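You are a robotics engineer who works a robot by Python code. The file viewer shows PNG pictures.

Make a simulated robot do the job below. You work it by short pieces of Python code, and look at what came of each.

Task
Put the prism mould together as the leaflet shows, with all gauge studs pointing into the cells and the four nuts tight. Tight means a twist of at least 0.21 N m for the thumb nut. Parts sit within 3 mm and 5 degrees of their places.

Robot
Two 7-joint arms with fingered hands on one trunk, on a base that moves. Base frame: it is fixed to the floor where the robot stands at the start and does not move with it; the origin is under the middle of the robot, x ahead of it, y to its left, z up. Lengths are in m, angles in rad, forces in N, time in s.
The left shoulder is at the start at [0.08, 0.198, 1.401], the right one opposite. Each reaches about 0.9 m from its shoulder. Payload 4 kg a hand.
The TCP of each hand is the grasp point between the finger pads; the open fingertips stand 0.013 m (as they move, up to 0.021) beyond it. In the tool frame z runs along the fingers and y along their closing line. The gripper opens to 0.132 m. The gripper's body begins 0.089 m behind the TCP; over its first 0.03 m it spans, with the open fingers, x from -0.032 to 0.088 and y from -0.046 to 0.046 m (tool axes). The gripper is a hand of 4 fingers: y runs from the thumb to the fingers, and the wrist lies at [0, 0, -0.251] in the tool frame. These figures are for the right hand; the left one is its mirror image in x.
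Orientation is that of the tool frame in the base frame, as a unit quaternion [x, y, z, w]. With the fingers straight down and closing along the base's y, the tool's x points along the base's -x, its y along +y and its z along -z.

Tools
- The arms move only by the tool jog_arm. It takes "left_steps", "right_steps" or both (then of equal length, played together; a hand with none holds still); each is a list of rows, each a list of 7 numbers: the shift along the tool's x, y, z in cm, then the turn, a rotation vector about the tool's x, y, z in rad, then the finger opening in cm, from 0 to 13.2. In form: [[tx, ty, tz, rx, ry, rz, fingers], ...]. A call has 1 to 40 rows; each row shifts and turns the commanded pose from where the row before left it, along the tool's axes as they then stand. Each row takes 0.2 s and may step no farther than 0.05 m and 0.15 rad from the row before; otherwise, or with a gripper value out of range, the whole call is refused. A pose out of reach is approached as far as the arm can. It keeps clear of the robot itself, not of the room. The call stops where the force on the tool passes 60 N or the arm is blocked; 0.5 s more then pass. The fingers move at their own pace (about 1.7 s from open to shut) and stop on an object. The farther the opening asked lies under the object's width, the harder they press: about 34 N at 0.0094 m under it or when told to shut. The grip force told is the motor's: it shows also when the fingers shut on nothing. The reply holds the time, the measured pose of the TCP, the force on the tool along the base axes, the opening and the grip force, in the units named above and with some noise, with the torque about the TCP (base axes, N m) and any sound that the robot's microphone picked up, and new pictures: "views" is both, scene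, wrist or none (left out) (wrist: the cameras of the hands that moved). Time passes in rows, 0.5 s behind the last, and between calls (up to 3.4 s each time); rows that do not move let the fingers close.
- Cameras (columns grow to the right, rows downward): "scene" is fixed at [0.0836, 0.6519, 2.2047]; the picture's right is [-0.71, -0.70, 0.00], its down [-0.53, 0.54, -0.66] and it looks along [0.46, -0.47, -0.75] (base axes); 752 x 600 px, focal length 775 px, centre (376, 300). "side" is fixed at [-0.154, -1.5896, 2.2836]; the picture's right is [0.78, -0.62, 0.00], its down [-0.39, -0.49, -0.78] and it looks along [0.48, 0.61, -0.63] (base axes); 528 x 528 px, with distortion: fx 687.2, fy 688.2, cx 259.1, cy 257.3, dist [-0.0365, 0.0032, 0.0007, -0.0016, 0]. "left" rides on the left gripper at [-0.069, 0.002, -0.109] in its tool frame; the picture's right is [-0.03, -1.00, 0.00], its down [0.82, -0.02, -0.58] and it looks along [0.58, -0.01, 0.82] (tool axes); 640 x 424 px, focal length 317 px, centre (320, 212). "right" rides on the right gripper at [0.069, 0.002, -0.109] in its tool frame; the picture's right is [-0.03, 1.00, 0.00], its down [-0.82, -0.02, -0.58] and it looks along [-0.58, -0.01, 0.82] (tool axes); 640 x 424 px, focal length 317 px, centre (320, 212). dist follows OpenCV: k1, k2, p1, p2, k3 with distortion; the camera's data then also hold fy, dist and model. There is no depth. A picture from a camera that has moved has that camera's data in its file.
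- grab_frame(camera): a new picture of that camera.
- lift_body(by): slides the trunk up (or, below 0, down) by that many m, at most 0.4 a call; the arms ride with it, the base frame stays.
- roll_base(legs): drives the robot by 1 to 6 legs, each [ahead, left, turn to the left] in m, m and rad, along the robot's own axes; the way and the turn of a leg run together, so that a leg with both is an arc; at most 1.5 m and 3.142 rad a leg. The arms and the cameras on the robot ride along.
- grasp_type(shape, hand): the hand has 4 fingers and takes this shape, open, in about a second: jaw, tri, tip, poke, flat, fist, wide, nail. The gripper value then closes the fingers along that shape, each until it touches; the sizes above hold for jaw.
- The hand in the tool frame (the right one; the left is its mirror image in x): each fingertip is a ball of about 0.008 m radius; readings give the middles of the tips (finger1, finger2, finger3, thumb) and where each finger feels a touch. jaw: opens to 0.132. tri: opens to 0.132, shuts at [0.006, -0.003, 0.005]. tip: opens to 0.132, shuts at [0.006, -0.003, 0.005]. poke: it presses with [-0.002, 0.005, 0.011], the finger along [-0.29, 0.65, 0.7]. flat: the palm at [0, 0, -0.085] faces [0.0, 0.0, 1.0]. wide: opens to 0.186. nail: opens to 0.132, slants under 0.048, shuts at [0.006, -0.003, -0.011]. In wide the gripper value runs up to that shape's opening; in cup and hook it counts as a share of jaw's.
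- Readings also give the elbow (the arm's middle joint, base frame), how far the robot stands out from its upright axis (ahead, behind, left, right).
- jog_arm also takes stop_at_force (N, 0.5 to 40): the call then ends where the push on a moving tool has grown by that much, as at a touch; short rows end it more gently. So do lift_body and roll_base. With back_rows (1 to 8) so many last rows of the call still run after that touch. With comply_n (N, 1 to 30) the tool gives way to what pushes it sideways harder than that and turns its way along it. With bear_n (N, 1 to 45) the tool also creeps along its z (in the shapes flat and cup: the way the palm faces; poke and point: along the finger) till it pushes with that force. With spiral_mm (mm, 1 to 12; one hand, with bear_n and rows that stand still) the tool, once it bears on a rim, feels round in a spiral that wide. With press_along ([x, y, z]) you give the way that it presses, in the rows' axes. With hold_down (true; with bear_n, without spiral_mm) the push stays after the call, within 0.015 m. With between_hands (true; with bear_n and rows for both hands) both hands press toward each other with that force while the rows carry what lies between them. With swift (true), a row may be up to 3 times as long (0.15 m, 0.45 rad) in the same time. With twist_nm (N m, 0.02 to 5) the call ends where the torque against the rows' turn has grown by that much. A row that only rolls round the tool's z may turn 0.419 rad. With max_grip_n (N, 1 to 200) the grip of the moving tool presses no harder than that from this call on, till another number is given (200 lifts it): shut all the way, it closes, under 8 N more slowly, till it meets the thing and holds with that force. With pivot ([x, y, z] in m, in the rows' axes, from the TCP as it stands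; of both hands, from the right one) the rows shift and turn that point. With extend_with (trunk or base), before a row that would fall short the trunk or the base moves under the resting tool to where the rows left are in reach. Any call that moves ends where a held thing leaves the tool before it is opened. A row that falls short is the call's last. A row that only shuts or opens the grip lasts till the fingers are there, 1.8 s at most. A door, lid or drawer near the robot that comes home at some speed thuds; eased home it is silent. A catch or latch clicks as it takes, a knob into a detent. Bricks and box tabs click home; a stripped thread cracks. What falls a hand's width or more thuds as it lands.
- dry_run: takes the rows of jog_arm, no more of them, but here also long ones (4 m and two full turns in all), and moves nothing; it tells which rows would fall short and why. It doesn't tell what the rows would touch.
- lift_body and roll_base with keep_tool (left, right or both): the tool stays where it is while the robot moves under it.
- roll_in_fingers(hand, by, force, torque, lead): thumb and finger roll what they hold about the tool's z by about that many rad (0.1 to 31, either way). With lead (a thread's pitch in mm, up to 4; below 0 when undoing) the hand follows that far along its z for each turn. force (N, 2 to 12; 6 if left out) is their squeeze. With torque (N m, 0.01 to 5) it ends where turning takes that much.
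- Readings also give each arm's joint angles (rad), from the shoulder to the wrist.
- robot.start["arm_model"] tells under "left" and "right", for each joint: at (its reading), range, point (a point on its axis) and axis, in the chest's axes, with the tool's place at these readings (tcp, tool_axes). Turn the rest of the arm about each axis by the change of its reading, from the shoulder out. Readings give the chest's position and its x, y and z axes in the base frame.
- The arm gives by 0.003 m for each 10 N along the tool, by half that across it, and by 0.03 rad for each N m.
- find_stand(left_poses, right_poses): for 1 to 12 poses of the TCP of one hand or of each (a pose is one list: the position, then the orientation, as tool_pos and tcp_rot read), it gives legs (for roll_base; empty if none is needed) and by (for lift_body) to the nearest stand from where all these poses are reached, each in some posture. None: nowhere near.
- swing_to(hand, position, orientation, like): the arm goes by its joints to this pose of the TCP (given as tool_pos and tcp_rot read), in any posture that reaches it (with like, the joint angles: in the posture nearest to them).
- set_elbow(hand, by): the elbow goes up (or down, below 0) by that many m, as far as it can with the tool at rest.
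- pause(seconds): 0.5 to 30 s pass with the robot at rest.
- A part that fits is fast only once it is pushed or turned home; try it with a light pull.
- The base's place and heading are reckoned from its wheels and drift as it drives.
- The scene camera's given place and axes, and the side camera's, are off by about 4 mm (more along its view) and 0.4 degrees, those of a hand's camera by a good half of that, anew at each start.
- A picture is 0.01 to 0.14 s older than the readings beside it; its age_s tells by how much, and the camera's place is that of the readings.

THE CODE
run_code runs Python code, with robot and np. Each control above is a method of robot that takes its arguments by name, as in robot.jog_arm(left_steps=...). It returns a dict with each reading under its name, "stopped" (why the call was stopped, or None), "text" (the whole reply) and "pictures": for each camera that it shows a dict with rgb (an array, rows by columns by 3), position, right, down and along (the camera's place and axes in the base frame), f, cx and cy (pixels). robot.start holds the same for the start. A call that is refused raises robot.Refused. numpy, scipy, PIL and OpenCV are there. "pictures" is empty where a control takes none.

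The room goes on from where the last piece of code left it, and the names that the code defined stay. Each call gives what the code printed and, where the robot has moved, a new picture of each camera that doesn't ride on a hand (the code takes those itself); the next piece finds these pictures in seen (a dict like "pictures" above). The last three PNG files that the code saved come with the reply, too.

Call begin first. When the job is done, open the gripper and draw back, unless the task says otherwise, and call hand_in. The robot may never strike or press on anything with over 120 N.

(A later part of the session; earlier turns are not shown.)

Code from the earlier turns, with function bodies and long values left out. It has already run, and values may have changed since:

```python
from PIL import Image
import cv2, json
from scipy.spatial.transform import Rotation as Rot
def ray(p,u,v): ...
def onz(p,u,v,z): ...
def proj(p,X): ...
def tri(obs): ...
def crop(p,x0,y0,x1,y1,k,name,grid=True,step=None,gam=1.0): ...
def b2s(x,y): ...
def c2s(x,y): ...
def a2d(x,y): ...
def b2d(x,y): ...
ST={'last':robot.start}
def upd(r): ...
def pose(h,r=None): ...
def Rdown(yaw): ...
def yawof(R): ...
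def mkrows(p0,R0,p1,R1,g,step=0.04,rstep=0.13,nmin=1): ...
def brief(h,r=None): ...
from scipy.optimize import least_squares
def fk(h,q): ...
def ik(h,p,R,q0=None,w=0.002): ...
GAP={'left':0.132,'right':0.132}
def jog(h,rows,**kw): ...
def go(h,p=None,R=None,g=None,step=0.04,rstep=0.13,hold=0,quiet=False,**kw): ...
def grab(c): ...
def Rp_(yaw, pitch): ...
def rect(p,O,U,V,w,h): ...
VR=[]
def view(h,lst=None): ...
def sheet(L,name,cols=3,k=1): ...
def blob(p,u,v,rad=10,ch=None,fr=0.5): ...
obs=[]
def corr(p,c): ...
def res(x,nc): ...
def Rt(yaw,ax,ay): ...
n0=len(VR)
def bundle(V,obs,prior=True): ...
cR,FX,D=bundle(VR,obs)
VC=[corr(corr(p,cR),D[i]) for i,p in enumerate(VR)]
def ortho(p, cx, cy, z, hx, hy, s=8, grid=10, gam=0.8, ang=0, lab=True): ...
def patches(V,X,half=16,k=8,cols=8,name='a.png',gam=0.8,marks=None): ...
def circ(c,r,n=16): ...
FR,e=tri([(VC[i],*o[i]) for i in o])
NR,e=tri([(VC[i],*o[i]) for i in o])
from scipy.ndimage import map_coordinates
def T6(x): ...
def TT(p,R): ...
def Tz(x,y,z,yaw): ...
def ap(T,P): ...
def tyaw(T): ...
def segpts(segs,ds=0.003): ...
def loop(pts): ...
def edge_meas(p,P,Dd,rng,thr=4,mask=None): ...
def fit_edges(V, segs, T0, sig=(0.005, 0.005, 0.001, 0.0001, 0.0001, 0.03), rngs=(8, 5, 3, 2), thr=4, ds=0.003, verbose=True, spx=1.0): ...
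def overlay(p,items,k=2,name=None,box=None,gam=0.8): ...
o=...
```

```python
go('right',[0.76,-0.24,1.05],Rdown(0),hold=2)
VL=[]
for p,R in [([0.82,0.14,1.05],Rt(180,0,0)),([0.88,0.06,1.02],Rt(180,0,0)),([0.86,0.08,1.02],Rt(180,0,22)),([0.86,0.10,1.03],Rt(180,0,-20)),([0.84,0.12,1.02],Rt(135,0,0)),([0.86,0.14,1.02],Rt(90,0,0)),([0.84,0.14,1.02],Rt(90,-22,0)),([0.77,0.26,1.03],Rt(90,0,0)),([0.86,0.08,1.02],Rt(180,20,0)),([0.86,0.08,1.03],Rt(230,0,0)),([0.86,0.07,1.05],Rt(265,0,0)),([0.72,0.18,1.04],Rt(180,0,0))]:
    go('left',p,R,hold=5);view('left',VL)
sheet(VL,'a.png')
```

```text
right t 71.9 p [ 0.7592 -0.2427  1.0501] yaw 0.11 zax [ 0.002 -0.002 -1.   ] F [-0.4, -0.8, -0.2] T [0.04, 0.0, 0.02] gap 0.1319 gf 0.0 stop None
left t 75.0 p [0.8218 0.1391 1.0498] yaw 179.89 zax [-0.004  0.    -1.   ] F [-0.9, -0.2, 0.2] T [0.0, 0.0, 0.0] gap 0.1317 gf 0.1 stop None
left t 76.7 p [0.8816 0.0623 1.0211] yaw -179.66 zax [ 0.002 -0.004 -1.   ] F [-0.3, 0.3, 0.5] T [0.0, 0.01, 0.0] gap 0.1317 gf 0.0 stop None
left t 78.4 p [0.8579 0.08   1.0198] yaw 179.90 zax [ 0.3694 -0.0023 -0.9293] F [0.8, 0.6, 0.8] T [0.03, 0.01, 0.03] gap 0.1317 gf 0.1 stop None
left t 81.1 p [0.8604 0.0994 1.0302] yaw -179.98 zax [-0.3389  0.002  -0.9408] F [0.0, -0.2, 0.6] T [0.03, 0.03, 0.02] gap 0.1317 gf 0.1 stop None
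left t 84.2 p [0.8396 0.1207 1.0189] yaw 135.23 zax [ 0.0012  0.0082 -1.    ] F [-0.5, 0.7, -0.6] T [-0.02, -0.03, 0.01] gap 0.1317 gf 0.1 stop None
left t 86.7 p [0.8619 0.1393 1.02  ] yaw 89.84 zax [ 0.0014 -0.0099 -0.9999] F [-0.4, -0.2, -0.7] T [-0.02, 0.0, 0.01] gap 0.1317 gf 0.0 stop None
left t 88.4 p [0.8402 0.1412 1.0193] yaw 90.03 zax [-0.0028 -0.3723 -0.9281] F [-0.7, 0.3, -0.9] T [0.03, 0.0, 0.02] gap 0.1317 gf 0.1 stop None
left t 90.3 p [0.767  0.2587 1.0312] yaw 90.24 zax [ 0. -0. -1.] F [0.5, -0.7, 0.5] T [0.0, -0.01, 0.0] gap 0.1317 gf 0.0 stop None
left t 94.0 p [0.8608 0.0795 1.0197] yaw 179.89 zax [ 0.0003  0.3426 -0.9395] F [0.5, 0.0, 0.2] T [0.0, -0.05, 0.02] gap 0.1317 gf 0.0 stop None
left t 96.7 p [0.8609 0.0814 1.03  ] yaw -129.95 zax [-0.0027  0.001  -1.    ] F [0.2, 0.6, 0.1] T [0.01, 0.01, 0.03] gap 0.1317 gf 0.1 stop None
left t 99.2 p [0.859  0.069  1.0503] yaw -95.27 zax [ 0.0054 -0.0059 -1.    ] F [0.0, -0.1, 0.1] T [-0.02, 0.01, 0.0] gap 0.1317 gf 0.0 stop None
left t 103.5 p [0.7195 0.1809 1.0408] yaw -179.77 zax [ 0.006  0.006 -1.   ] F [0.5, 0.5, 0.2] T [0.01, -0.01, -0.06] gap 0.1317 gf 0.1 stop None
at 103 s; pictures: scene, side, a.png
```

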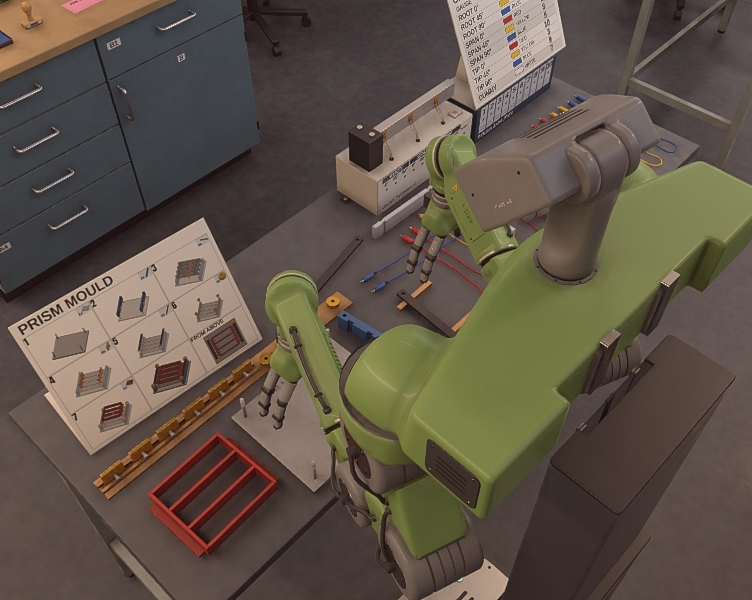

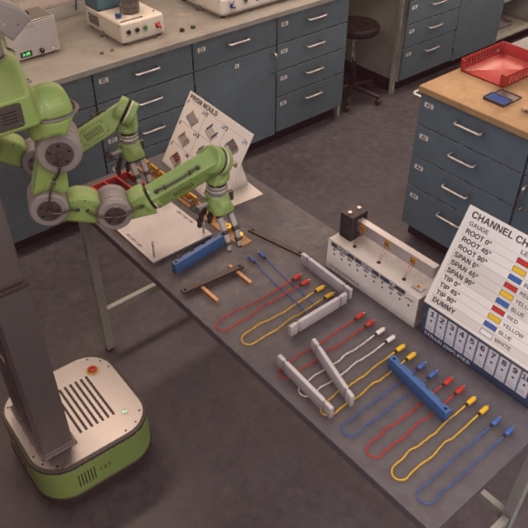

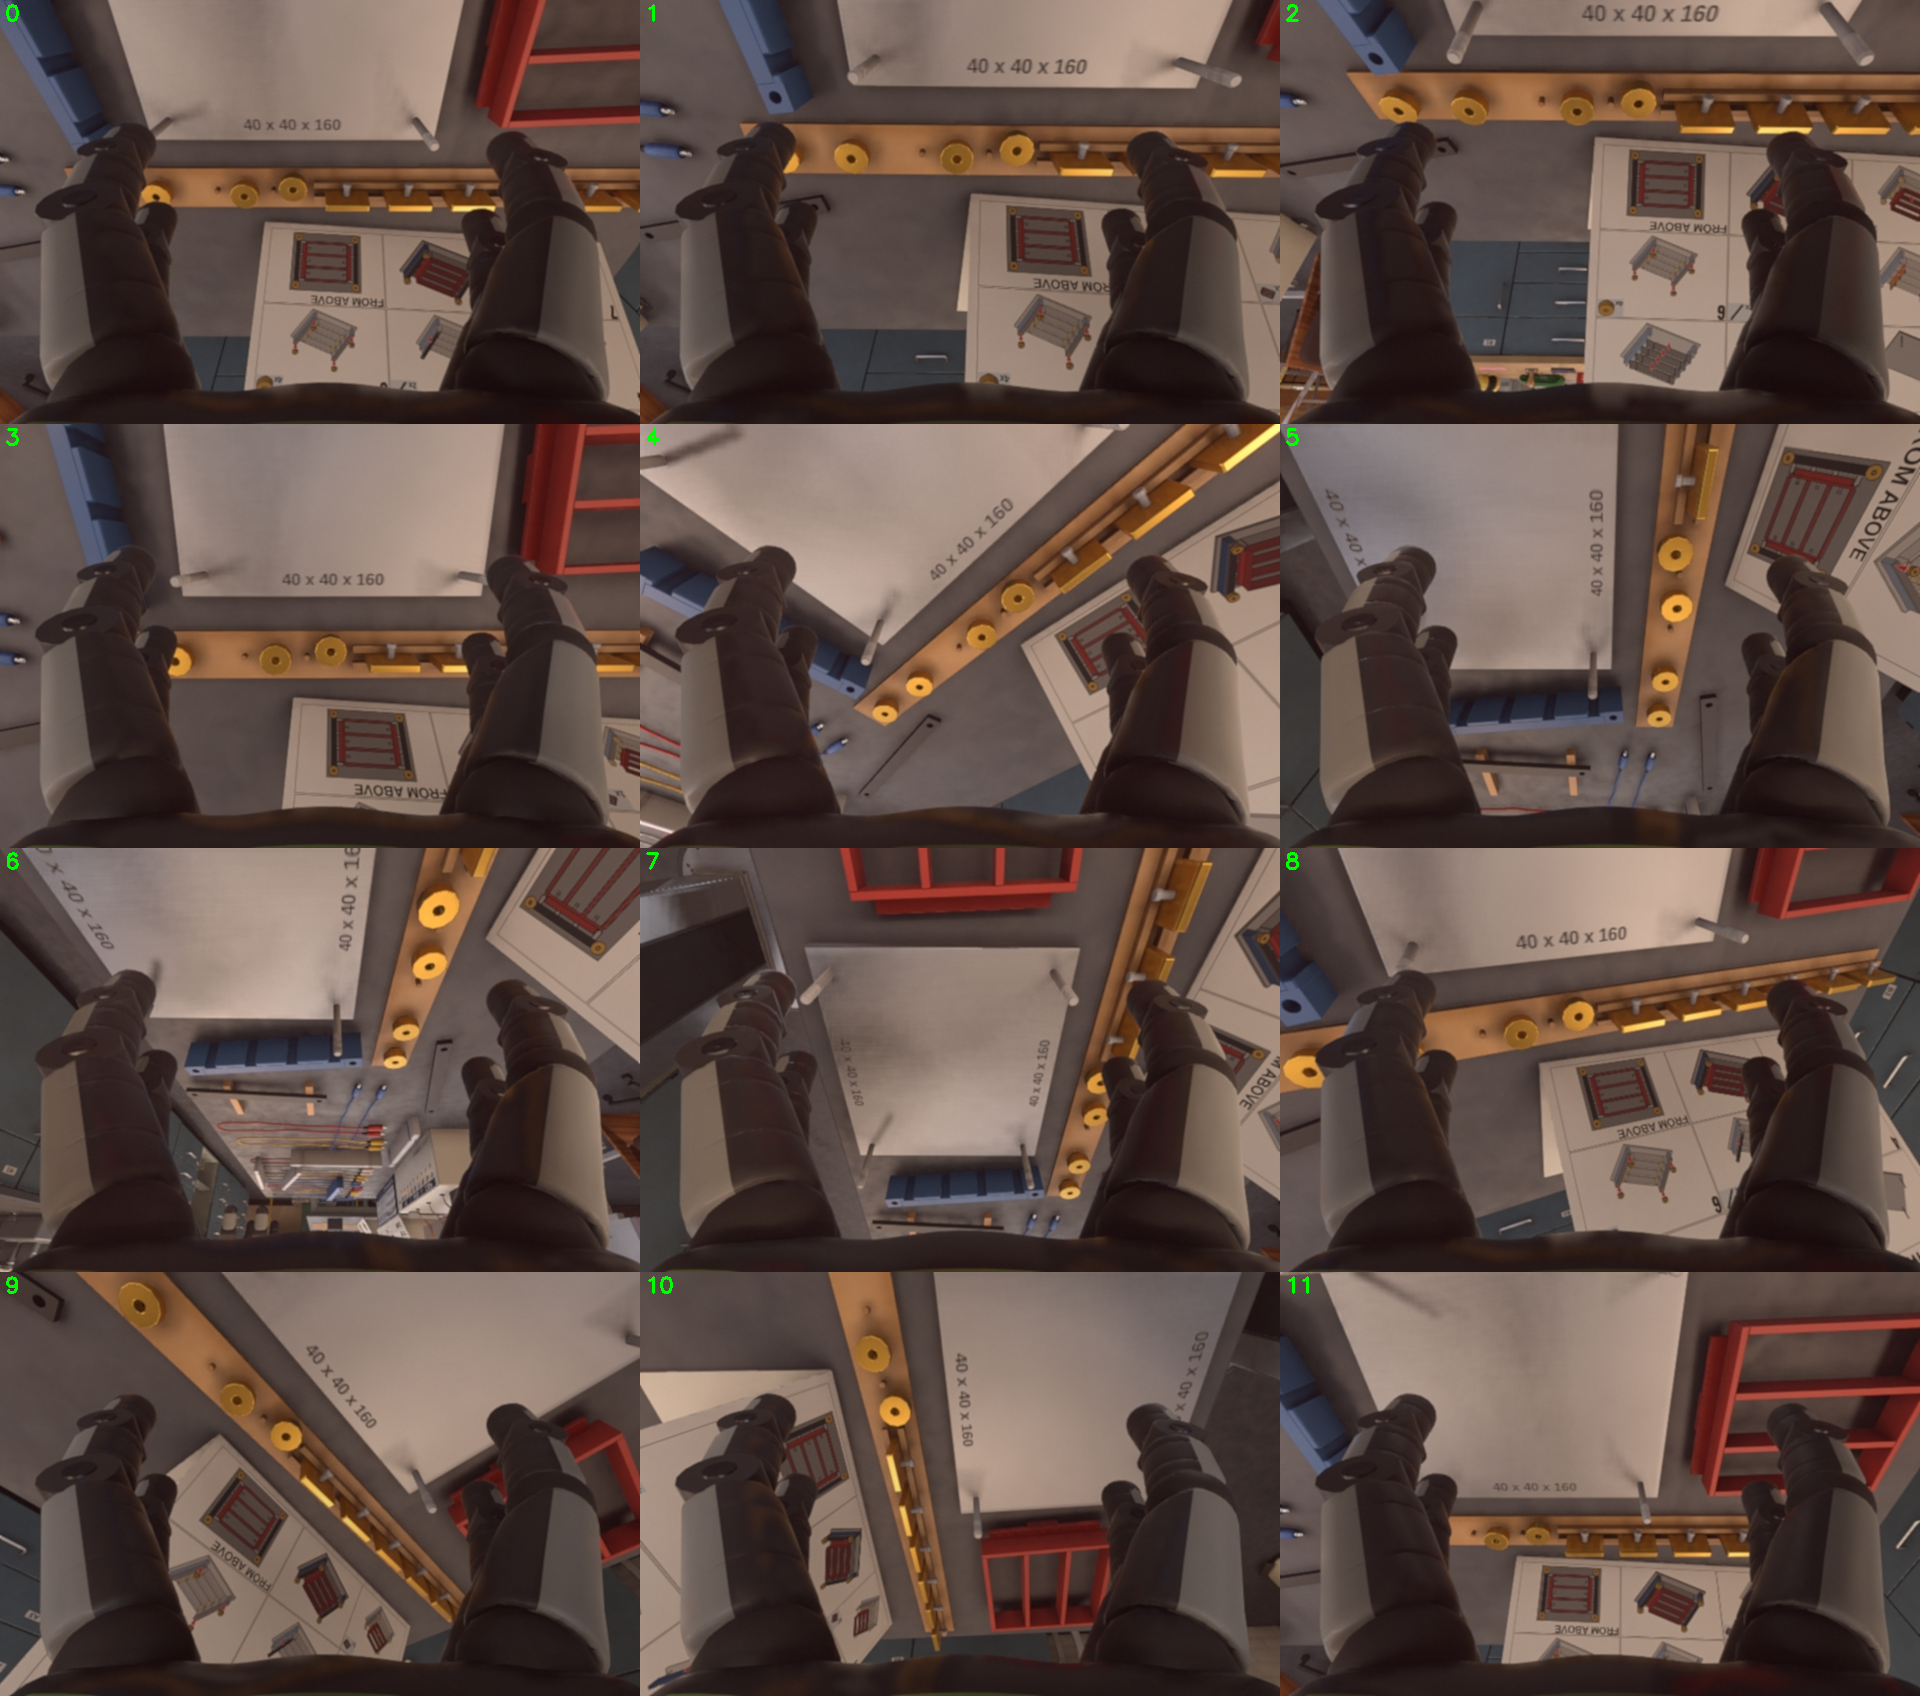

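```python
def fmask(V):
    A=np.stack([p['rgb'].astype(np.float32) for p in V]);dark=(A.max(3)<70).mean(0)>0.6
    return dark
OL={0:dict(n2=(244,195),n1=(293,189)),1:dict(bF=(135,97),n3=(211,157),n2=(317,158),n1=(377,150)),2:dict(bF=(96,58),n4=(118,106),n3=(189,109),n2=(297,110),n1=(359,103),b2a=(164,145)),
3:dict(n2=(275,236),n1=(331,228)),4:dict(n4=(244,289),n3=(279,262),n2=(342,212),n1=(378,174),bF=(210,265),b2a=(292,297)),5:dict(n4=(379,294),n3=(385,257),n2=(397,184),n1=(395,130),bF=(332,295),b2a=(428,279)),
6:dict(n4=(395,214),n3=(405,183),n2=(429,118),n1=(439,61)),7:dict(n4=(429,344),n3=(439,318),n2=(456,268),bN=(254,351)),8:dict(n2=(242,186),n1=(298,168),bF=(12,158),n3=(26,223)),9:dict(n3=(140,34),n2=(237,127),n1=(286,165),b2a=(38,29)),10:dict(n2=(233,82),n1=(255,140)),11:dict(n2=(216,268),n1=(258,262))}
obsL=[]
for i,d in OL.items():
    for k,(u,v) in d.items():
        b=blob(VL[i],u,v,rad=10 if k[:2]!='b2' else 8,fr=0.6)
        if b is None or np.hypot(b[0]-u,b[1]-v)>2.5: print('none',i,k);continue
        obsL.append((i,k,b[0],b[1]))
def res(x):
    c=x[:6];off=x[6:9];D=x[9:].reshape(-1,6);C=[corr(corr(p,c),D[i]) for i,p in enumerate(VL)]
    return np.concatenate([(proj(C[i],FX[k]+off)[0]-(u,v))/0.25 for i,k,u,v in obsL]+[c/np.r_[[0.003]*3,[0.004]*3],off/0.002,(D/np.r_[[0.0004]*3,[0.0012]*3]).ravel()])
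s=least_squares(res,np.zeros(9+6*len(VL)),loss='soft_l1',f_scale=2,x_scale=0.001)
cL=s.x[:6];DL=s.x[9:].reshape(-1,6);print(cL,s.x[6:9],0.25*np.sqrt(np.mean(s.fun[:2*len(obsL)]**2)),np.sqrt(np.diag(np.linalg.inv(s.jac.T@s.jac)))[:9]);print(DL)
offL=s.x[6:9]
VLC=[corr(corr(p,cL),DL[i]) for i,p in enumerate(VL)]
for p in VLC:p['position']=p['position']-offL
ex=(FR-NR);ex[2]=0;ex/=np.linalg.norm(ex);ey=np.cross([0,0,1],ex)
FLs=FR+0.236*ey;NLs=NR+0.236*ey
patches(VLC+VC,FLs,marks=[FLs]+circ(FLs,0.003),name='a.png',cols=6)
patches(VLC+VC,NLs,marks=[NLs]+circ(NLs,0.003),name='b.png',cols=6)
```

```text
none 2 n4
none 2 n3
none 2 b2a
none 4 b2a
none 7 bN
none 8 bF
none 8 n3
none 11 n1
[-0.0001  0.0012 -0.0026  0.0034 -0.     -0.0002] [ 0.0003 -0.0006  0.0004] 0.10691414927059201 [0.0005 0.0007 0.0006 0.0014 0.0015 0.0009 0.0002 0.0003 0.0008]
[[-0.0004  0.0001 -0.0001 -0.0002 -0.0013 -0.0002]
 [ 0.0001 -0.      0.     -0.      0.0005  0.0002]
 [ 0.0001  0.0001 -0.0003 -0.      0.0001 -0.0001]
 [ 0.0001  0.0003 -0.     -0.0008  0.0002 -0.0001]
 [-0.0004  0.0002 -0.     -0.0002 -0.0013  0.0003]
 [ 0.0002 -0.0007 -0.0001  0.002   0.0005 -0.0001]
 [ 0.0001 -0.0002  0.0001  0.0009  0.0006 -0.0004]
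 [-0.0005  0.0001  0.0002  0.0001 -0.0023  0.0004]
 [ 0.0003 -0.0001 -0.      0.0003  0.0008  0.0001]
 [-0.0003  0.      0.0004 -0.0006  0.0001 -0.0001]
 [ 0.0004 -0.0004 -0.0001  0.0009  0.0011  0.0005]
 [ 0.0001  0.0005 -0.     -0.0019  0.0004 -0.0006]]
at 103 s; pictures: a.png, b.png
```

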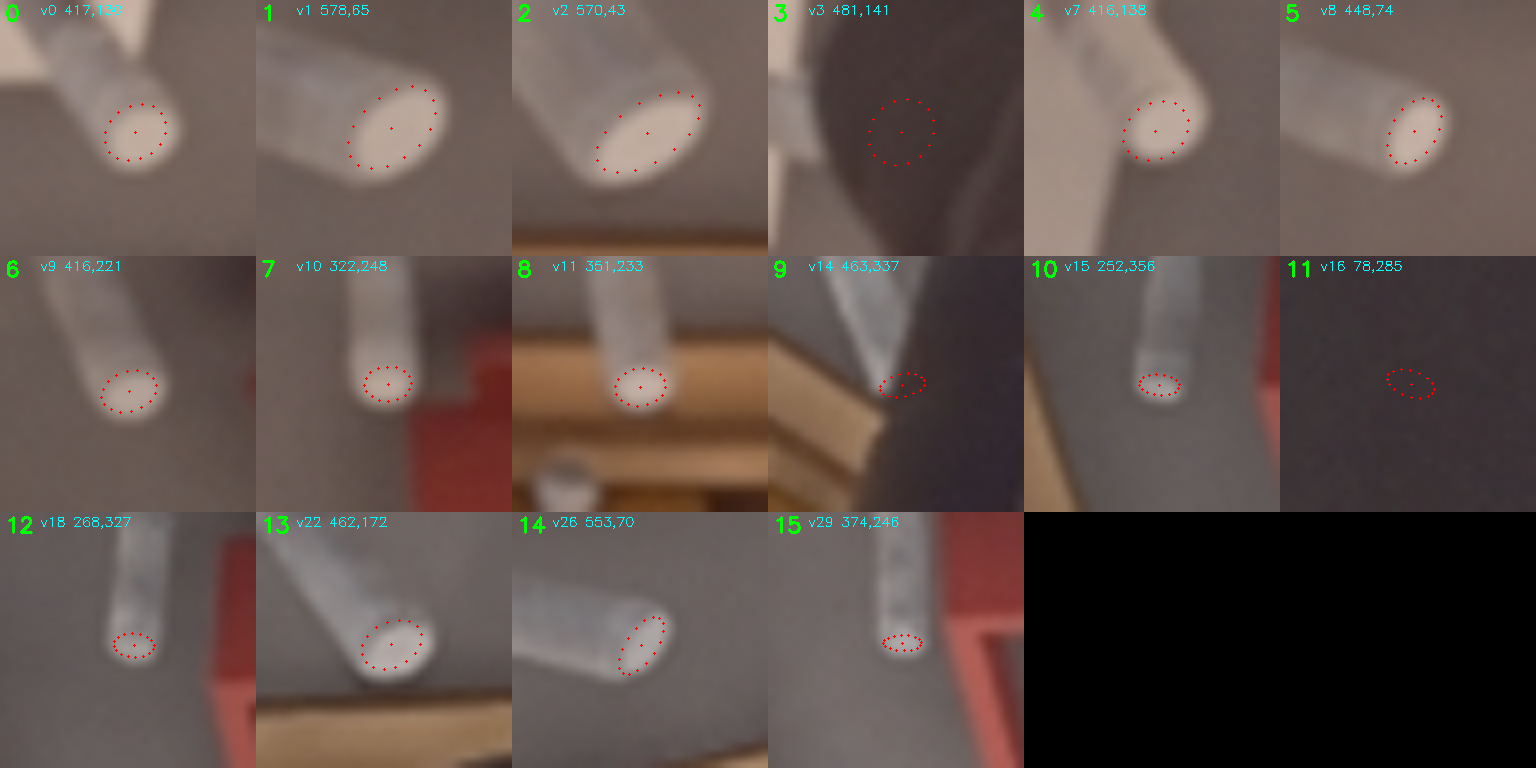

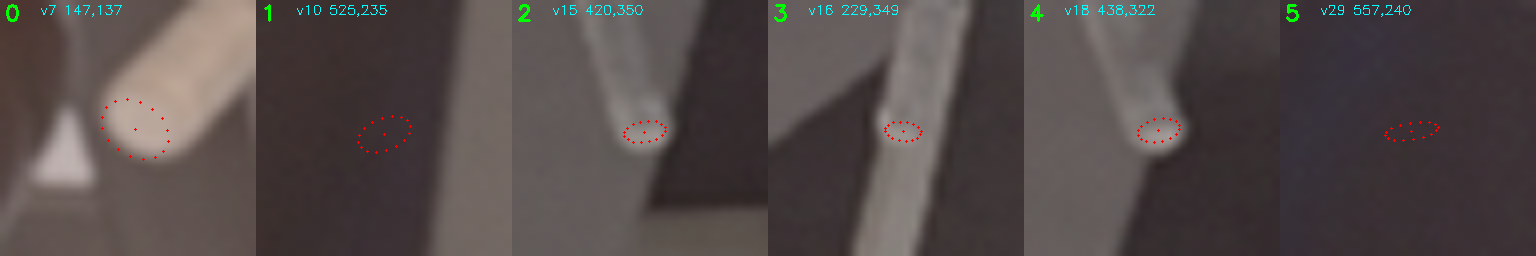

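```python
CAL={'right':cR,'left':cL}
def camT(p):
    A=np.array([p['right'],p['down'],p['along']]).T;U,_,Vt=np.linalg.svd(A);T=np.eye(4);T[:3,:3]=U@Vt;T[:3,3]=p['position'];return T
TC={}
for h,V in (('right',VR),('left',VL)):
    Ts=[np.linalg.inv(TT(*p['tool']))@camT(p) for p in V]
    TC[h]=TT(np.mean([T[:3,3] for T in Ts],0),Rot.from_matrix([T[:3,:3] for T in Ts]).mean());print(TC[h],np.std([T[:3,3] for T in Ts],0))
def cview(h):
    p=dict(grab(h));T=camT(p)@np.linalg.inv(TC[h]);q=corr(p,CAL[h]);q['T']=T;q['hand']=h
    if h=='left': pass
    return q
def toolT(h): return cview(h)['T']
def goT(h,T,g=None,tol=0.0004,rtol=0.002,it=3,step=0.04,rstep=0.13,hold=3,quiet=False,**kw):
    if g is not None: GAP[h]=g
    for i in range(it+1):
        C=toolT(h);e=np.linalg.norm(T[:3,3]-C[:3,3]);er=Rot.from_matrix(C[:3,:3].T@T[:3,:3]).magnitude()
        if (e<tol and er<rtol and (i>0 or g is None)) or i==it:break
        rows=mkrows(C[:3,3],Rot.from_matrix(C[:3,:3]),T[:3,3],Rot.from_matrix(T[:3,:3]),GAP[h],step,rstep)+[[0,0,0,0,0,0,GAP[h]*100]]*hold
        r=jog(h,rows,**kw)
        if r['stopped'] or 'out of reach' in r['text']:
            C=toolT(h);er=Rot.from_matrix(C[:3,:3].T@T[:3,:3]).magnitude();break
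    if not quiet: print('goT',h,'n',i,'err mm',((C[:3,3]-T[:3,3])*1000).round(1),'rot %.4f'%er,'F',ST['last'][h+'_ft_force'],'gap',ST['last'][h+'_finger_gap'],ST['last']['stopped'] or '')
    return C
def Td(x,y,z,yaw): return TT([x,y,z],Rdown(yaw))
c=(NR+FR)/2+0.118*ey
TM=Tz(c[0],c[1],0.860,1.34)
def rectpts(hx,hy,z,cx=0,cy=0): return [(cx+hx,cy+hy,z),(cx-hx,cy+hy,z),(cx-hx,cy-hy,z),(cx+hx,cy-hy,z)]
def cyl_sil(cam,c,r,z0,z1):
    d=np.array([cam[0]-c[0],cam[1]-c[1]]);d/=np.linalg.norm(d);n=np.array([-d[1],d[0]])
    return [((c[0]+s*r*n[0],c[1]+s*r*n[1],z0),(c[0]+s*r*n[0],c[1]+s*r*n[1],z1)) for s in(1,-1)]
STUDS=[(0.1,-0.118),(-0.1,-0.118),(0.1,0.118),(-0.1,0.118)]
def plate_segs(cam,hx=0.12,hy=0.14):
    s=loop(rectpts(hx,hy,0))
    for c in STUDS: s+=cyl_sil(cam,c,0.004,0.045,0.062)
    return s
def wall_segs(cam=None):
    s=[((-.112,-.01,0),(.112,-.01,0)),((-.112,-.01,0),(-.112,.01,0)),((.112,-.01,0),(.112,.01,0))]
    xs=[-.112,-.085,-.071,-.033,-.019,.019,.033,.071,.085,.112]
    for i in range(9):
        y=0.01 if i%2==0 else 0.004
        s.append(((xs[i]+.001,y,0),(xs[i+1]-.001,y,0)))
        if i>0:s.append(((xs[i],.005,0),(xs[i],.009,0)))
    for x in(-.1,.1): s+=loop(circ((x,0,0),0.0045,12))
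    return s
TW=Tz(0.78225,-0.091,0.8893,7.74)
overlay(VC[3],[(TM,plate_segs),(TW,wall_segs)],k=3,name='a.png',box=(130,20,540,390))
overlay(VLC[7],[(TM,plate_segs)],k=3,name='b.png',box=(130,20,540,390))
goT('left',Td(0.76,0.30,1.04,90),it=1)
goT('right',Td(0.78225,-0.091,0.97,7.74),g=0.06)
v=cview('right');T=fit_edges([v],wall_segs,TW);overlay(v,[(T,wall_segs),(TM,plate_segs)],name='c.png')
```

```text
[[-0.0259 -0.8158 -0.5777  0.0698]
 [ 0.9997 -0.0212 -0.0148  0.0015]
 [-0.0002 -0.5779  0.8161 -0.1084]
 [ 0.      0.      0.      1.    ]] [0.0007 0.001  0.0008]
[[-0.0253  0.8162  0.5772 -0.0693]
 [-0.9997 -0.0208 -0.0144  0.0024]
 [ 0.0002 -0.5774  0.8164 -0.1099]
 [ 0.      0.      0.      1.    ]] [0.0009 0.001  0.0006]
goT left n 1 err mm [ 3.2  0.2 -0. ] rot 0.0069 F [1.2, -0.5, -0.6] gap 0.1317 
goT right n 3 err mm [-2.1  0.9 -1. ] rot 0.0091 F [-0.3, 0.1, 0.0] gap 0.0593 
  fit: n 136 inl 120 med 0.17 dx mm [-0.41  0.7  -0.73] deg [-0.   -0.    0.02] sd [0.41 0.07 0.53 0.01 0.01 0.08]
at 111 s; pictures: scene, side, a.png, b.png, c.png
```

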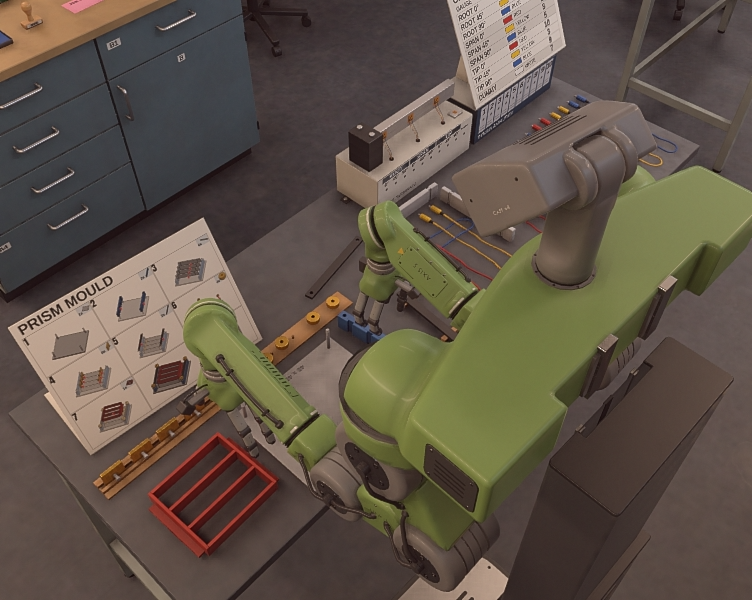

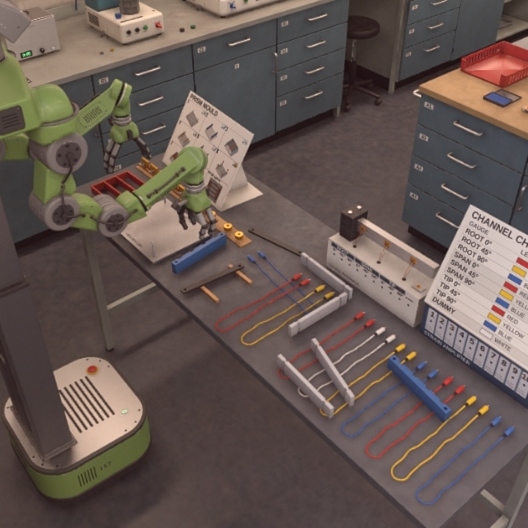

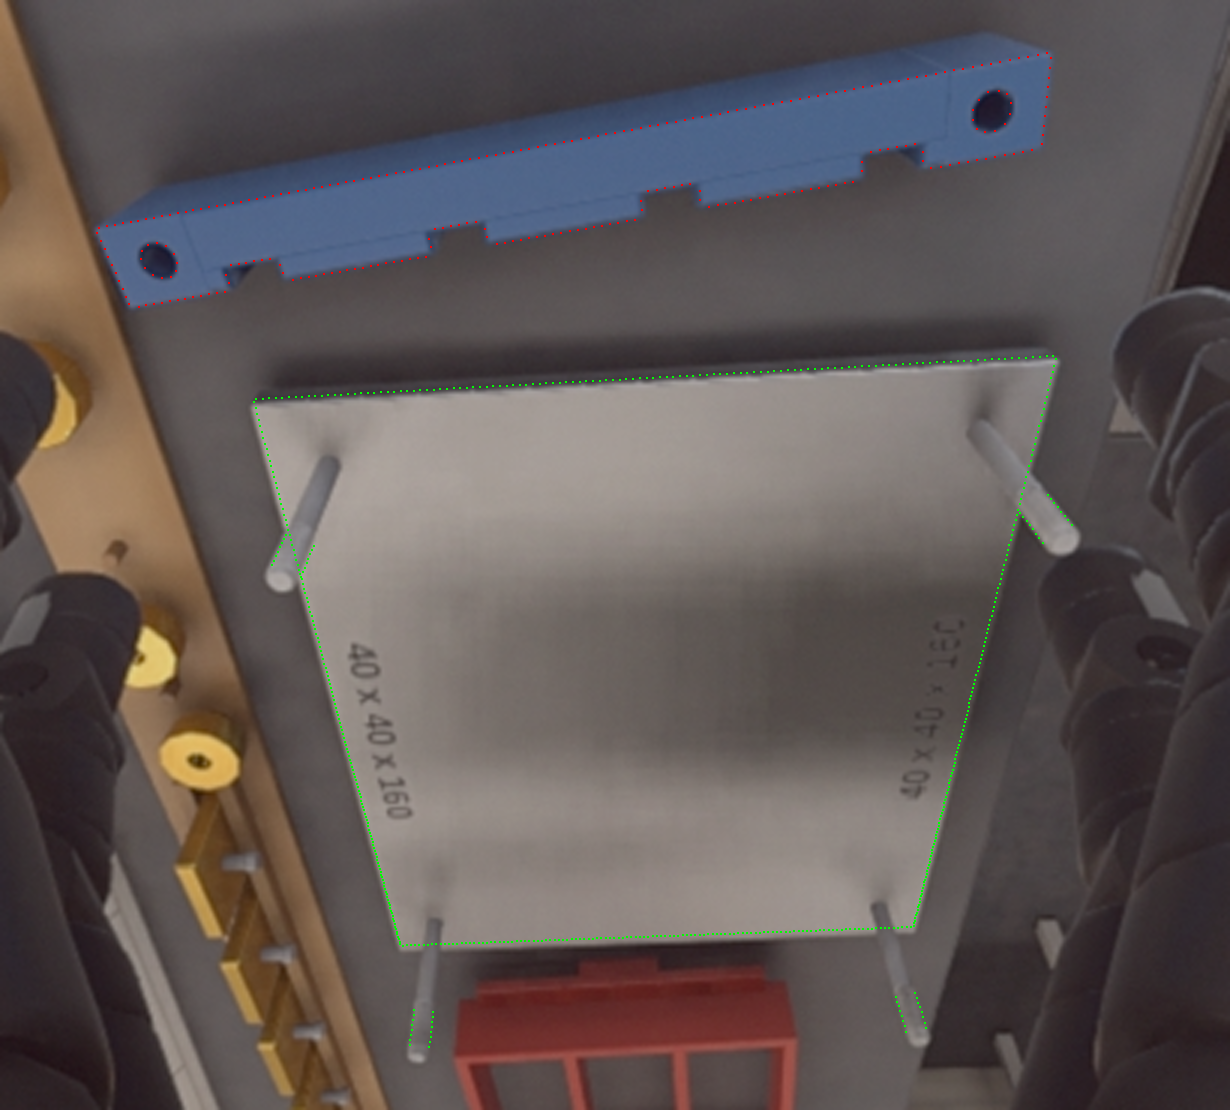

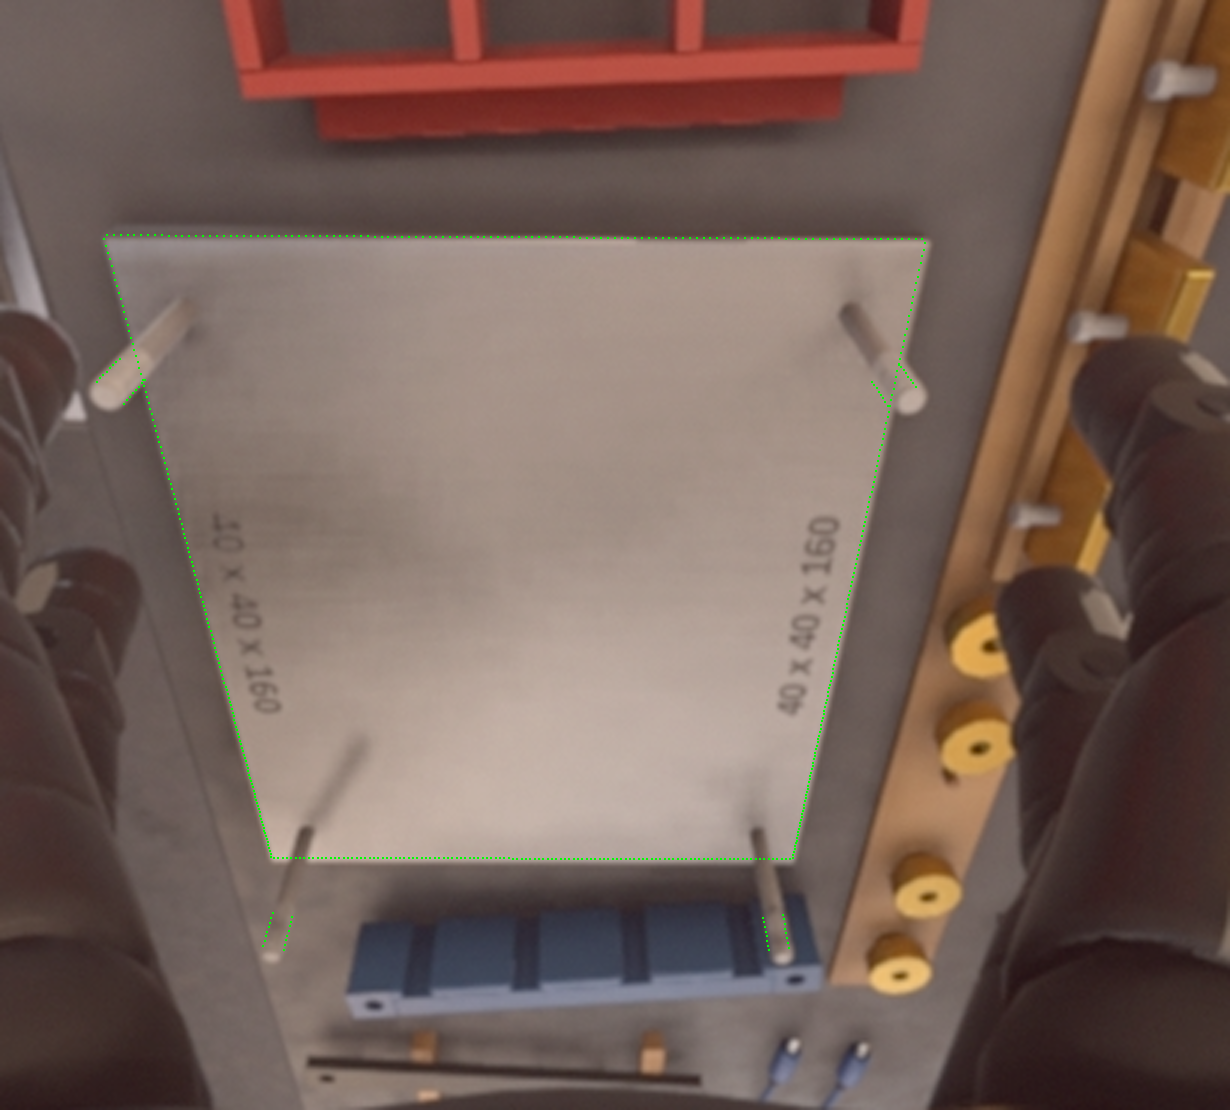

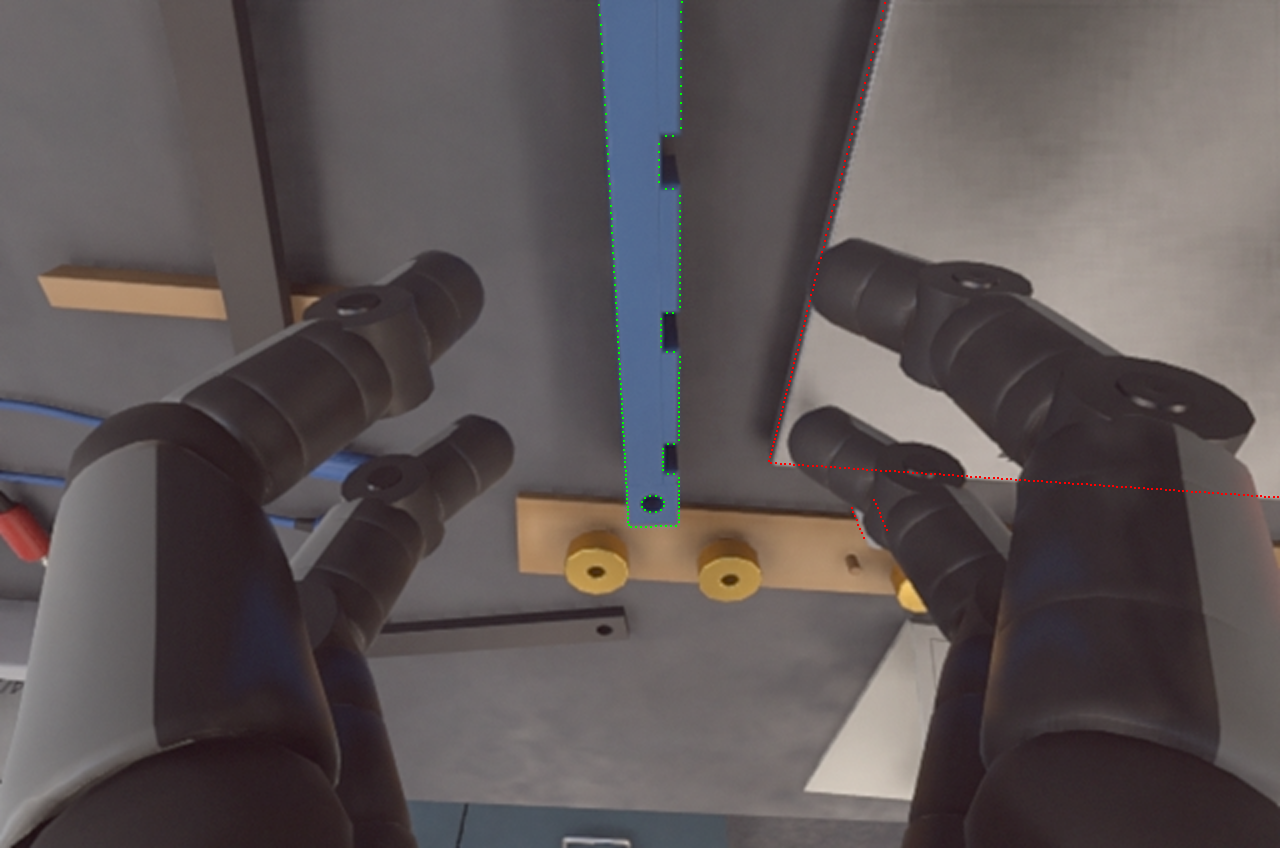

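```python
def cmp(h):
    T=toolT(h);p,R=pose(h);print('cam',T[:3,3]*1000,'read',p*1000,'drot',(R.inv()*Rot.from_matrix(T[:3,:3])).as_rotvec()*1000,'yaw %.2f'%yawof(Rot.from_matrix(T[:3,:3])),'z',T[:3,2]*1000,ST['last']['chest position'])
cmp('right');cmp('right')
upd(robot.pause(seconds=1));cmp('right');upd(robot.pause(seconds=1));cmp('right')
Z=[0,0,0,0,0,0,6.0]
for d in ([0,0,0],[0.1,0,0],[0.1,0,0],[-0.1,0,0],[-0.1,0,0],[0,0.1,0],[0,0.1,0],[0,-0.2,0],[0,0,0.1],[0,0,-0.1]):
    jog('right',[d+[0,0,0,6.0],Z,Z,Z]);print(d);cmp('right')
```

```text
cam [780.1805 -90.1215 968.9641] read [782.1 -91.1 968.7] drot [-0.6033  1.1687  1.3422] yaw 7.72 z [  -6.8158   -5.9518 -999.9591] [0.3048, 0.0975, 1.4182]
cam [780.1805 -90.1215 968.9641] read [782.1 -91.1 968.7] drot [-0.6033  1.1687  1.3422] yaw 7.72 z [  -6.8158   -5.9518 -999.9591] [0.3048, 0.0975, 1.4182]
cam [780.1839 -90.1034 968.9674] read [782.  -91.1 968.7] drot [-0.7714  1.1157  1.3536] yaw 7.72 z [  -6.786    -5.7781 -999.9603] [0.3047, 0.0975, 1.4182]
cam [780.1839 -90.1034 968.9674] read [782.  -91.1 968.7] drot [-0.7714  1.1157  1.3536] yaw 7.72 z [  -6.786    -5.7781 -999.9603] [0.3047, 0.0975, 1.4182]
[0, 0, 0]
cam [780.1839 -90.1034 968.9674] read [782.  -91.1 968.7] drot [-0.7714  1.1157  1.3536] yaw 7.72 z [  -6.786    -5.7781 -999.9603] [0.3047, 0.0975, 1.4182]
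[0.1, 0, 0]
cam [779.8603 -91.0324 968.7136] read [780.4 -91.5 968.8] drot [-0.4839  0.4545  1.4701] yaw 7.71 z [  -6.0921   -5.9737 -999.9636] [0.3047, 0.0975, 1.4182]
[0.1, 0, 0]
cam [778.9653 -91.4405 970.4728] read [778.  -92.  969.6] drot [ 0.8225 -0.3631  1.1825] yaw 7.73 z [  -5.1056   -7.1578 -999.9613] [0.3047, 0.0975, 1.4182]
[-0.1, 0, 0]
cam [779.775  -90.1219 969.9303] read [780.  -89.8 970.4] drot [-0.5897  0.2017  0.0941] yaw 7.79 z [  -5.8563   -5.8349 -999.9658] [0.3048, 0.0975, 1.4182]
[-0.1, 0, 0]
cam [780.7519 -91.2219 969.0158] read [780.7 -91.8 969.5] drot [-0.3307  0.4181 -0.3544] yaw 7.81 z [  -6.0355   -6.121  -999.9631] [0.3047, 0.0975, 1.4182]
[0, 0.1, 0]
cam [780.3497 -91.134  969.3135] read [780.3 -91.8 969.8] drot [-0.2442  0.4534 -0.3209] yaw 7.81 z [  -6.0588   -6.2115 -999.9624] [0.3047, 0.0975, 1.4182]
[0, 0.1, 0]
cam [778.3843 -90.1307 969.992 ] read [778.8 -90.3 970.2] drot [ 0.7534 -0.6526 -0.2302] yaw 7.81 z [  -4.8276   -7.0497 -999.9635] [0.3047, 0.0975, 1.4182]
[0, -0.2, 0]
cam [779.2338 -91.6468 969.2156] read [779.4 -92.2 970.1] drot [ 0.8863 -0.9805  1.3087] yaw 7.72 z [  -4.4852   -7.1377 -999.9645] [0.3047, 0.0975, 1.4182]
[0, 0, 0.1]
cam [778.3351 -91.4165 968.7386] read [779.3 -92.7 969.4] drot [-1.0106 -1.3797 -0.4294] yaw 7.82 z [  -4.3468   -5.2032 -999.977 ] [0.3047, 0.0975, 1.4182]
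[0, 0, -0.1]
cam [778.992  -92.0676 970.2511] read [779.5 -91.4 970.5] drot [ 1.8002 -1.4697  0.3023] yaw 7.78 z [  -3.8763   -7.9763 -999.9607] [0.3047, 0.0975, 1.4182]
at 122 s; pictures: scene, side
```

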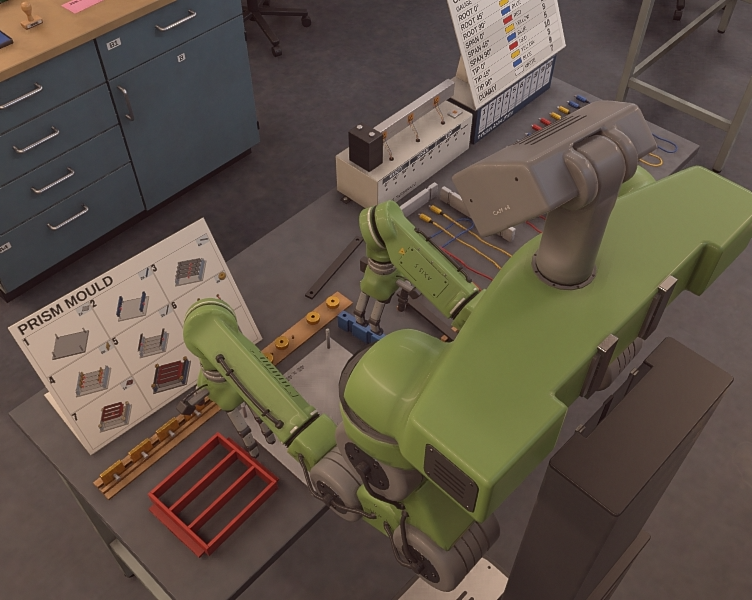

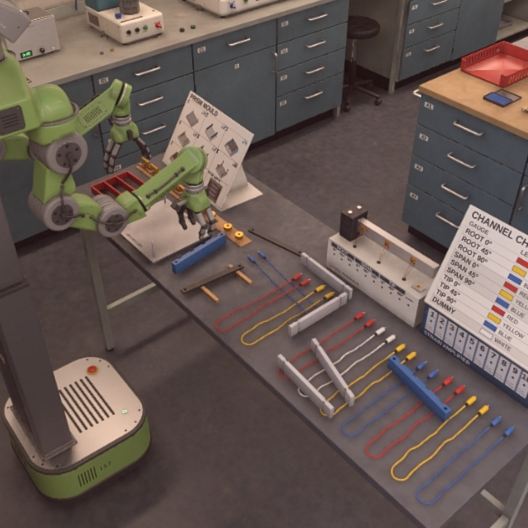

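```python
def tsegs(T,segs): return [(ap(T,a),ap(T,b)) for a,b in segs]
def marks_pose(v,keys,sigp=0.0015,sigr=0.003):
    ob=[]
    for k in keys:
        u,w=proj(v,FX[k])[0]
        if not(12<u<628 and 12<w<412):continue
        b=blob(v,u,w,rad=10 if k[:2]!='b2' else 8,fr=0.6)
        if b and np.hypot(b[0]-u,b[1]-w)<4 and 2<b[2]<9: ob.append((k,b[0],b[1]))
    return ob
world=lambda cam: tsegs(TW,wall_segs())+tsegs(TM,[((-0.0,-.14,0),(0.12,-.14,0))])+sum([loop(circ(FX[k],0.014,12)) for k in('n3','n4')],[])+loop(circ(FX['b2a'],0.004,10))
def truepose():
    v=cview('right');c=v['T'][:3,3]
    T0=np.eye(4);T0[:3,3]=c
    T=fit_edges([v],tsegs(np.linalg.inv(T0),world(None)),T0,sig=(2e-3,2e-3,2e-3,.005,.005,.005),rngs=(4,3,2),verbose=False,spx=0.5)
    A=T0@np.linalg.inv(T)@v['T'];return A,v
def show():
    A,v=truepose();print('vis',(A[:3,3]*1000).round(2),'yaw %.2f'%yawof(Rot.from_matrix(A[:3,:3])),'z',(A[:2,2]*1000).round(1),'| cam',(v['T'][:3,3]*1000).round(1),'| read',pose('right')[0]*1000,ST['last']['right_joint angles']);return A,v
A,v=show()
for d in ([0.05,0,0,0,0,0],[0.05,0,0,0,0,0],[0.05,0,0,0,0,0],[0.05,0,0,0,0,0],[-0.05,0,0,0,0,0],[-0.05,0,0,0,0,0],[-0.1,0,0,0,0,0],[0,0.05,0,0,0,0],[0,0.05,0,0,0,0],[0,0.1,0,0,0,0],[0,-0.1,0,0,0,0],[0,-0.1,0,0,0,0],[0,0,0,0,0,0.005],[0,0,0,0,0,-0.005],[0,0,0,0.007,0,0],[0,0,0,0.007,0,0],[0,0,0,0,0.007,0],[0,0,0,0,0.007,0]):
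    jog('right',[d+[6.0],Z,Z,Z]);print(d,end=' ');show()
overlay(v,[(A@np.linalg.inv(v['T']),[]),(np.linalg.inv(A@np.linalg.inv(v['T'])),world)],name='a.png')
```

```text
vis [779.35 -90.23 969.72] yaw 7.70 z [ -3.4 -22.5] | cam [779.  -92.1 970.3] | read [779.5 -91.4 970.5] [-0.038, -0.276, 1.035, 1.136, 2.196, 2.442, 0.52]
[0.05, 0, 0, 0, 0, 0] vis [779.41 -90.26 969.66] yaw 7.70 z [ -3.1 -22.1] | cam [779.  -92.1 970.3] | read [779.6 -91.4 970.5] [-0.038, -0.276, 1.035, 1.136, 2.196, 2.442, 0.52]
[0.05, 0, 0, 0, 0, 0] vis [779.26 -90.23 969.86] yaw 7.70 z [ -3.3 -22.4] | cam [779.  -92.1 970.4] | read [779.6 -91.4 970.6] [-0.038, -0.276, 1.035, 1.136, 2.196, 2.442, 0.52]
[0.05, 0, 0, 0, 0, 0] vis [777.95 -90.75 970.54] yaw 7.70 z [ -3.5 -24.2] | cam [779.3 -92.2 971. ] | read [777.9 -92.  972. ] [-0.037, -0.281, 1.038, 1.14, 2.194, 2.443, 0.517]
[0.05, 0, 0, 0, 0, 0] vis [777.62 -90.62 970.  ] yaw 7.69 z [ -3.7 -24.8] | cam [778.9 -92.3 970.4] | read [778.2 -92.  971. ] [-0.037, -0.281, 1.037, 1.141, 2.194, 2.442, 0.518]
[-0.05, 0, 0, 0, 0, 0] vis [778.02 -89.88 970.37] yaw 7.71 z [ -4.  -24.4] | cam [778.8 -91.3 972.2] | read [778.4 -91.8 970. ] [-0.04, -0.279, 1.038, 1.14, 2.194, 2.443, 0.52]
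[-0.05, 0, 0, 0, 0, 0] vis [778.67 -90.65 970.35] yaw 7.70 z [ -3.7 -23.2] | cam [778.2 -91.9 971. ] | read [778.2 -92.1 971. ] [-0.038, -0.279, 1.038, 1.138, 2.194, 2.445, 0.517]
[-0.1, 0, 0, 0, 0, 0] vis [780.12 -89.81 969.93] yaw 7.69 z [ -3.6 -23.9] | cam [780.1 -91.  969.7] | read [779.8 -90.8 970.7] [-0.04, -0.271, 1.033, 1.134, 2.196, 2.44, 0.522]
[0, 0.05, 0, 0, 0, 0] vis [780.78 -90.13 969.11] yaw 7.71 z [ -2.9 -20.1] | cam [780.2 -91.  969.7] | read [779.8 -90.9 970.7] [-0.04, -0.271, 1.033, 1.134, 2.196, 2.44, 0.522]
[0, 0.05, 0, 0, 0, 0] vis [780.64 -90.05 969.27] yaw 7.70 z [ -2.9 -21. ] | cam [780.2 -91.  969.7] | read [779.8 -90.9 970.7] [-0.04, -0.271, 1.031, 1.134, 2.196, 2.44, 0.522]
[0, 0.1, 0, 0, 0, 0] vis [779.08 -88.98 970.48] yaw 7.71 z [ -4.3 -24.7] | cam [779.7 -90.1 969.6] | read [778.9 -91.1 970.5] [-0.042, -0.274, 1.035, 1.138, 2.194, 2.443, 0.522]
[0, -0.1, 0, 0, 0, 0] vis [780.39 -89.68 970.03] yaw 7.70 z [ -3.9 -24.1] | cam [780.6 -90.9 971.6] | read [780.4 -92.1 969.5] [-0.04, -0.269, 1.031, 1.133, 2.196, 2.44, 0.522]
[0, -0.1, 0, 0, 0, 0] vis [780.37 -89.6  970.05] yaw 7.71 z [ -3.6 -24.8] | cam [780.7 -90.8 971.6] | read [780.4 -92.1 969.5] [-0.04, -0.269, 1.031, 1.133, 2.196, 2.44, 0.522]
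[0, 0, 0, 0, 0, 0.005] vis [780.38 -89.61 970.1 ] yaw 7.70 z [ -3.8 -24.6] | cam [780.7 -90.8 971.6] | read [780.4 -92.1 969.5] [-0.04, -0.269, 1.031, 1.133, 2.196, 2.44, 0.522]
[0, 0, 0, 0, 0, -0.005] vis [780.02 -89.56 970.47] yaw 7.72 z [ -3.9 -24.5] | cam [780.3 -90.8 972. ] | read [780.1 -92.  969.9] [-0.04, -0.271, 1.033, 1.134, 2.194, 2.442, 0.522]
[0, 0, 0, 0.007, 0, 0] vis [780.6  -90.25 970.77] yaw 7.70 z [ -4.3 -23.9] | cam [781.  -90.5 973. ] | read [780.2 -92.3 970.7] [-0.038, -0.269, 1.035, 1.133, 2.194, 2.443, 0.518]
[0, 0, 0, 0.007, 0, 0] vis [779.8  -90.04 970.56] yaw 7.72 z [  1.9 -30.1] | cam [780.1 -92.1 971. ] | read [781.1 -92.8 972. ] [-0.044, -0.276, 1.033, 1.143, 2.192, 2.436, 0.525]
[0, 0, 0, 0, 0.007, 0] vis [780.07 -90.   970.41] yaw 7.69 z [ -6.6 -36.7] | cam [780.4 -92.  969.7] | read [781.4 -92.7 971.6] [-0.047, -0.269, 1.035, 1.129, 2.18, 2.443, 0.522]
[0, 0, 0, 0, 0.007, 0] vis [780.07 -90.69 970.7 ] yaw 7.66 z [-19.2 -35.7] | cam [780.6 -91.8 971.2] | read [779.5 -92.9 971. ] [-0.045, -0.26, 1.042, 1.108, 2.169, 2.459, 0.508]
Traceback (most recent call last):
  File "code18", line 22, in <module>
    overlay(v,[(A@np.linalg.inv(v['T']),[]),(np.linalg.inv(A@np.linalg.inv(v['T'])),world)],name='a.png')
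    ~~~~~~~^^^^^^^^^^^^^^^^^^^^^^^^^^^^^^^^^^^^^^^^^^^^^^^^^^^^^^^^^^^^^^^^^^^^^^^^^^^^^^^^^^^^^^^^^^^^^^
  File "code13", line 62, in overlay
    P,_=segpts(sg,0.002);P=ap(T,P);P=P[(P-p['position'])@p['along']>0.02]
                           ~~^^^^^
  File "code13", line 12, in ap
    def ap(T,P): P=np.array(P,float); return P@T[:3,:3].T+T[:3,3]
                                             ~^~~~~~~~~~~
ValueError: matmul: Input operand 1 has a mismatch in its core dimension 0, with gufunc signature (n?,k),(k,m?)->(n?,m?) (size 3 is different from 0)
at 138 s; pictures: scene, side
```

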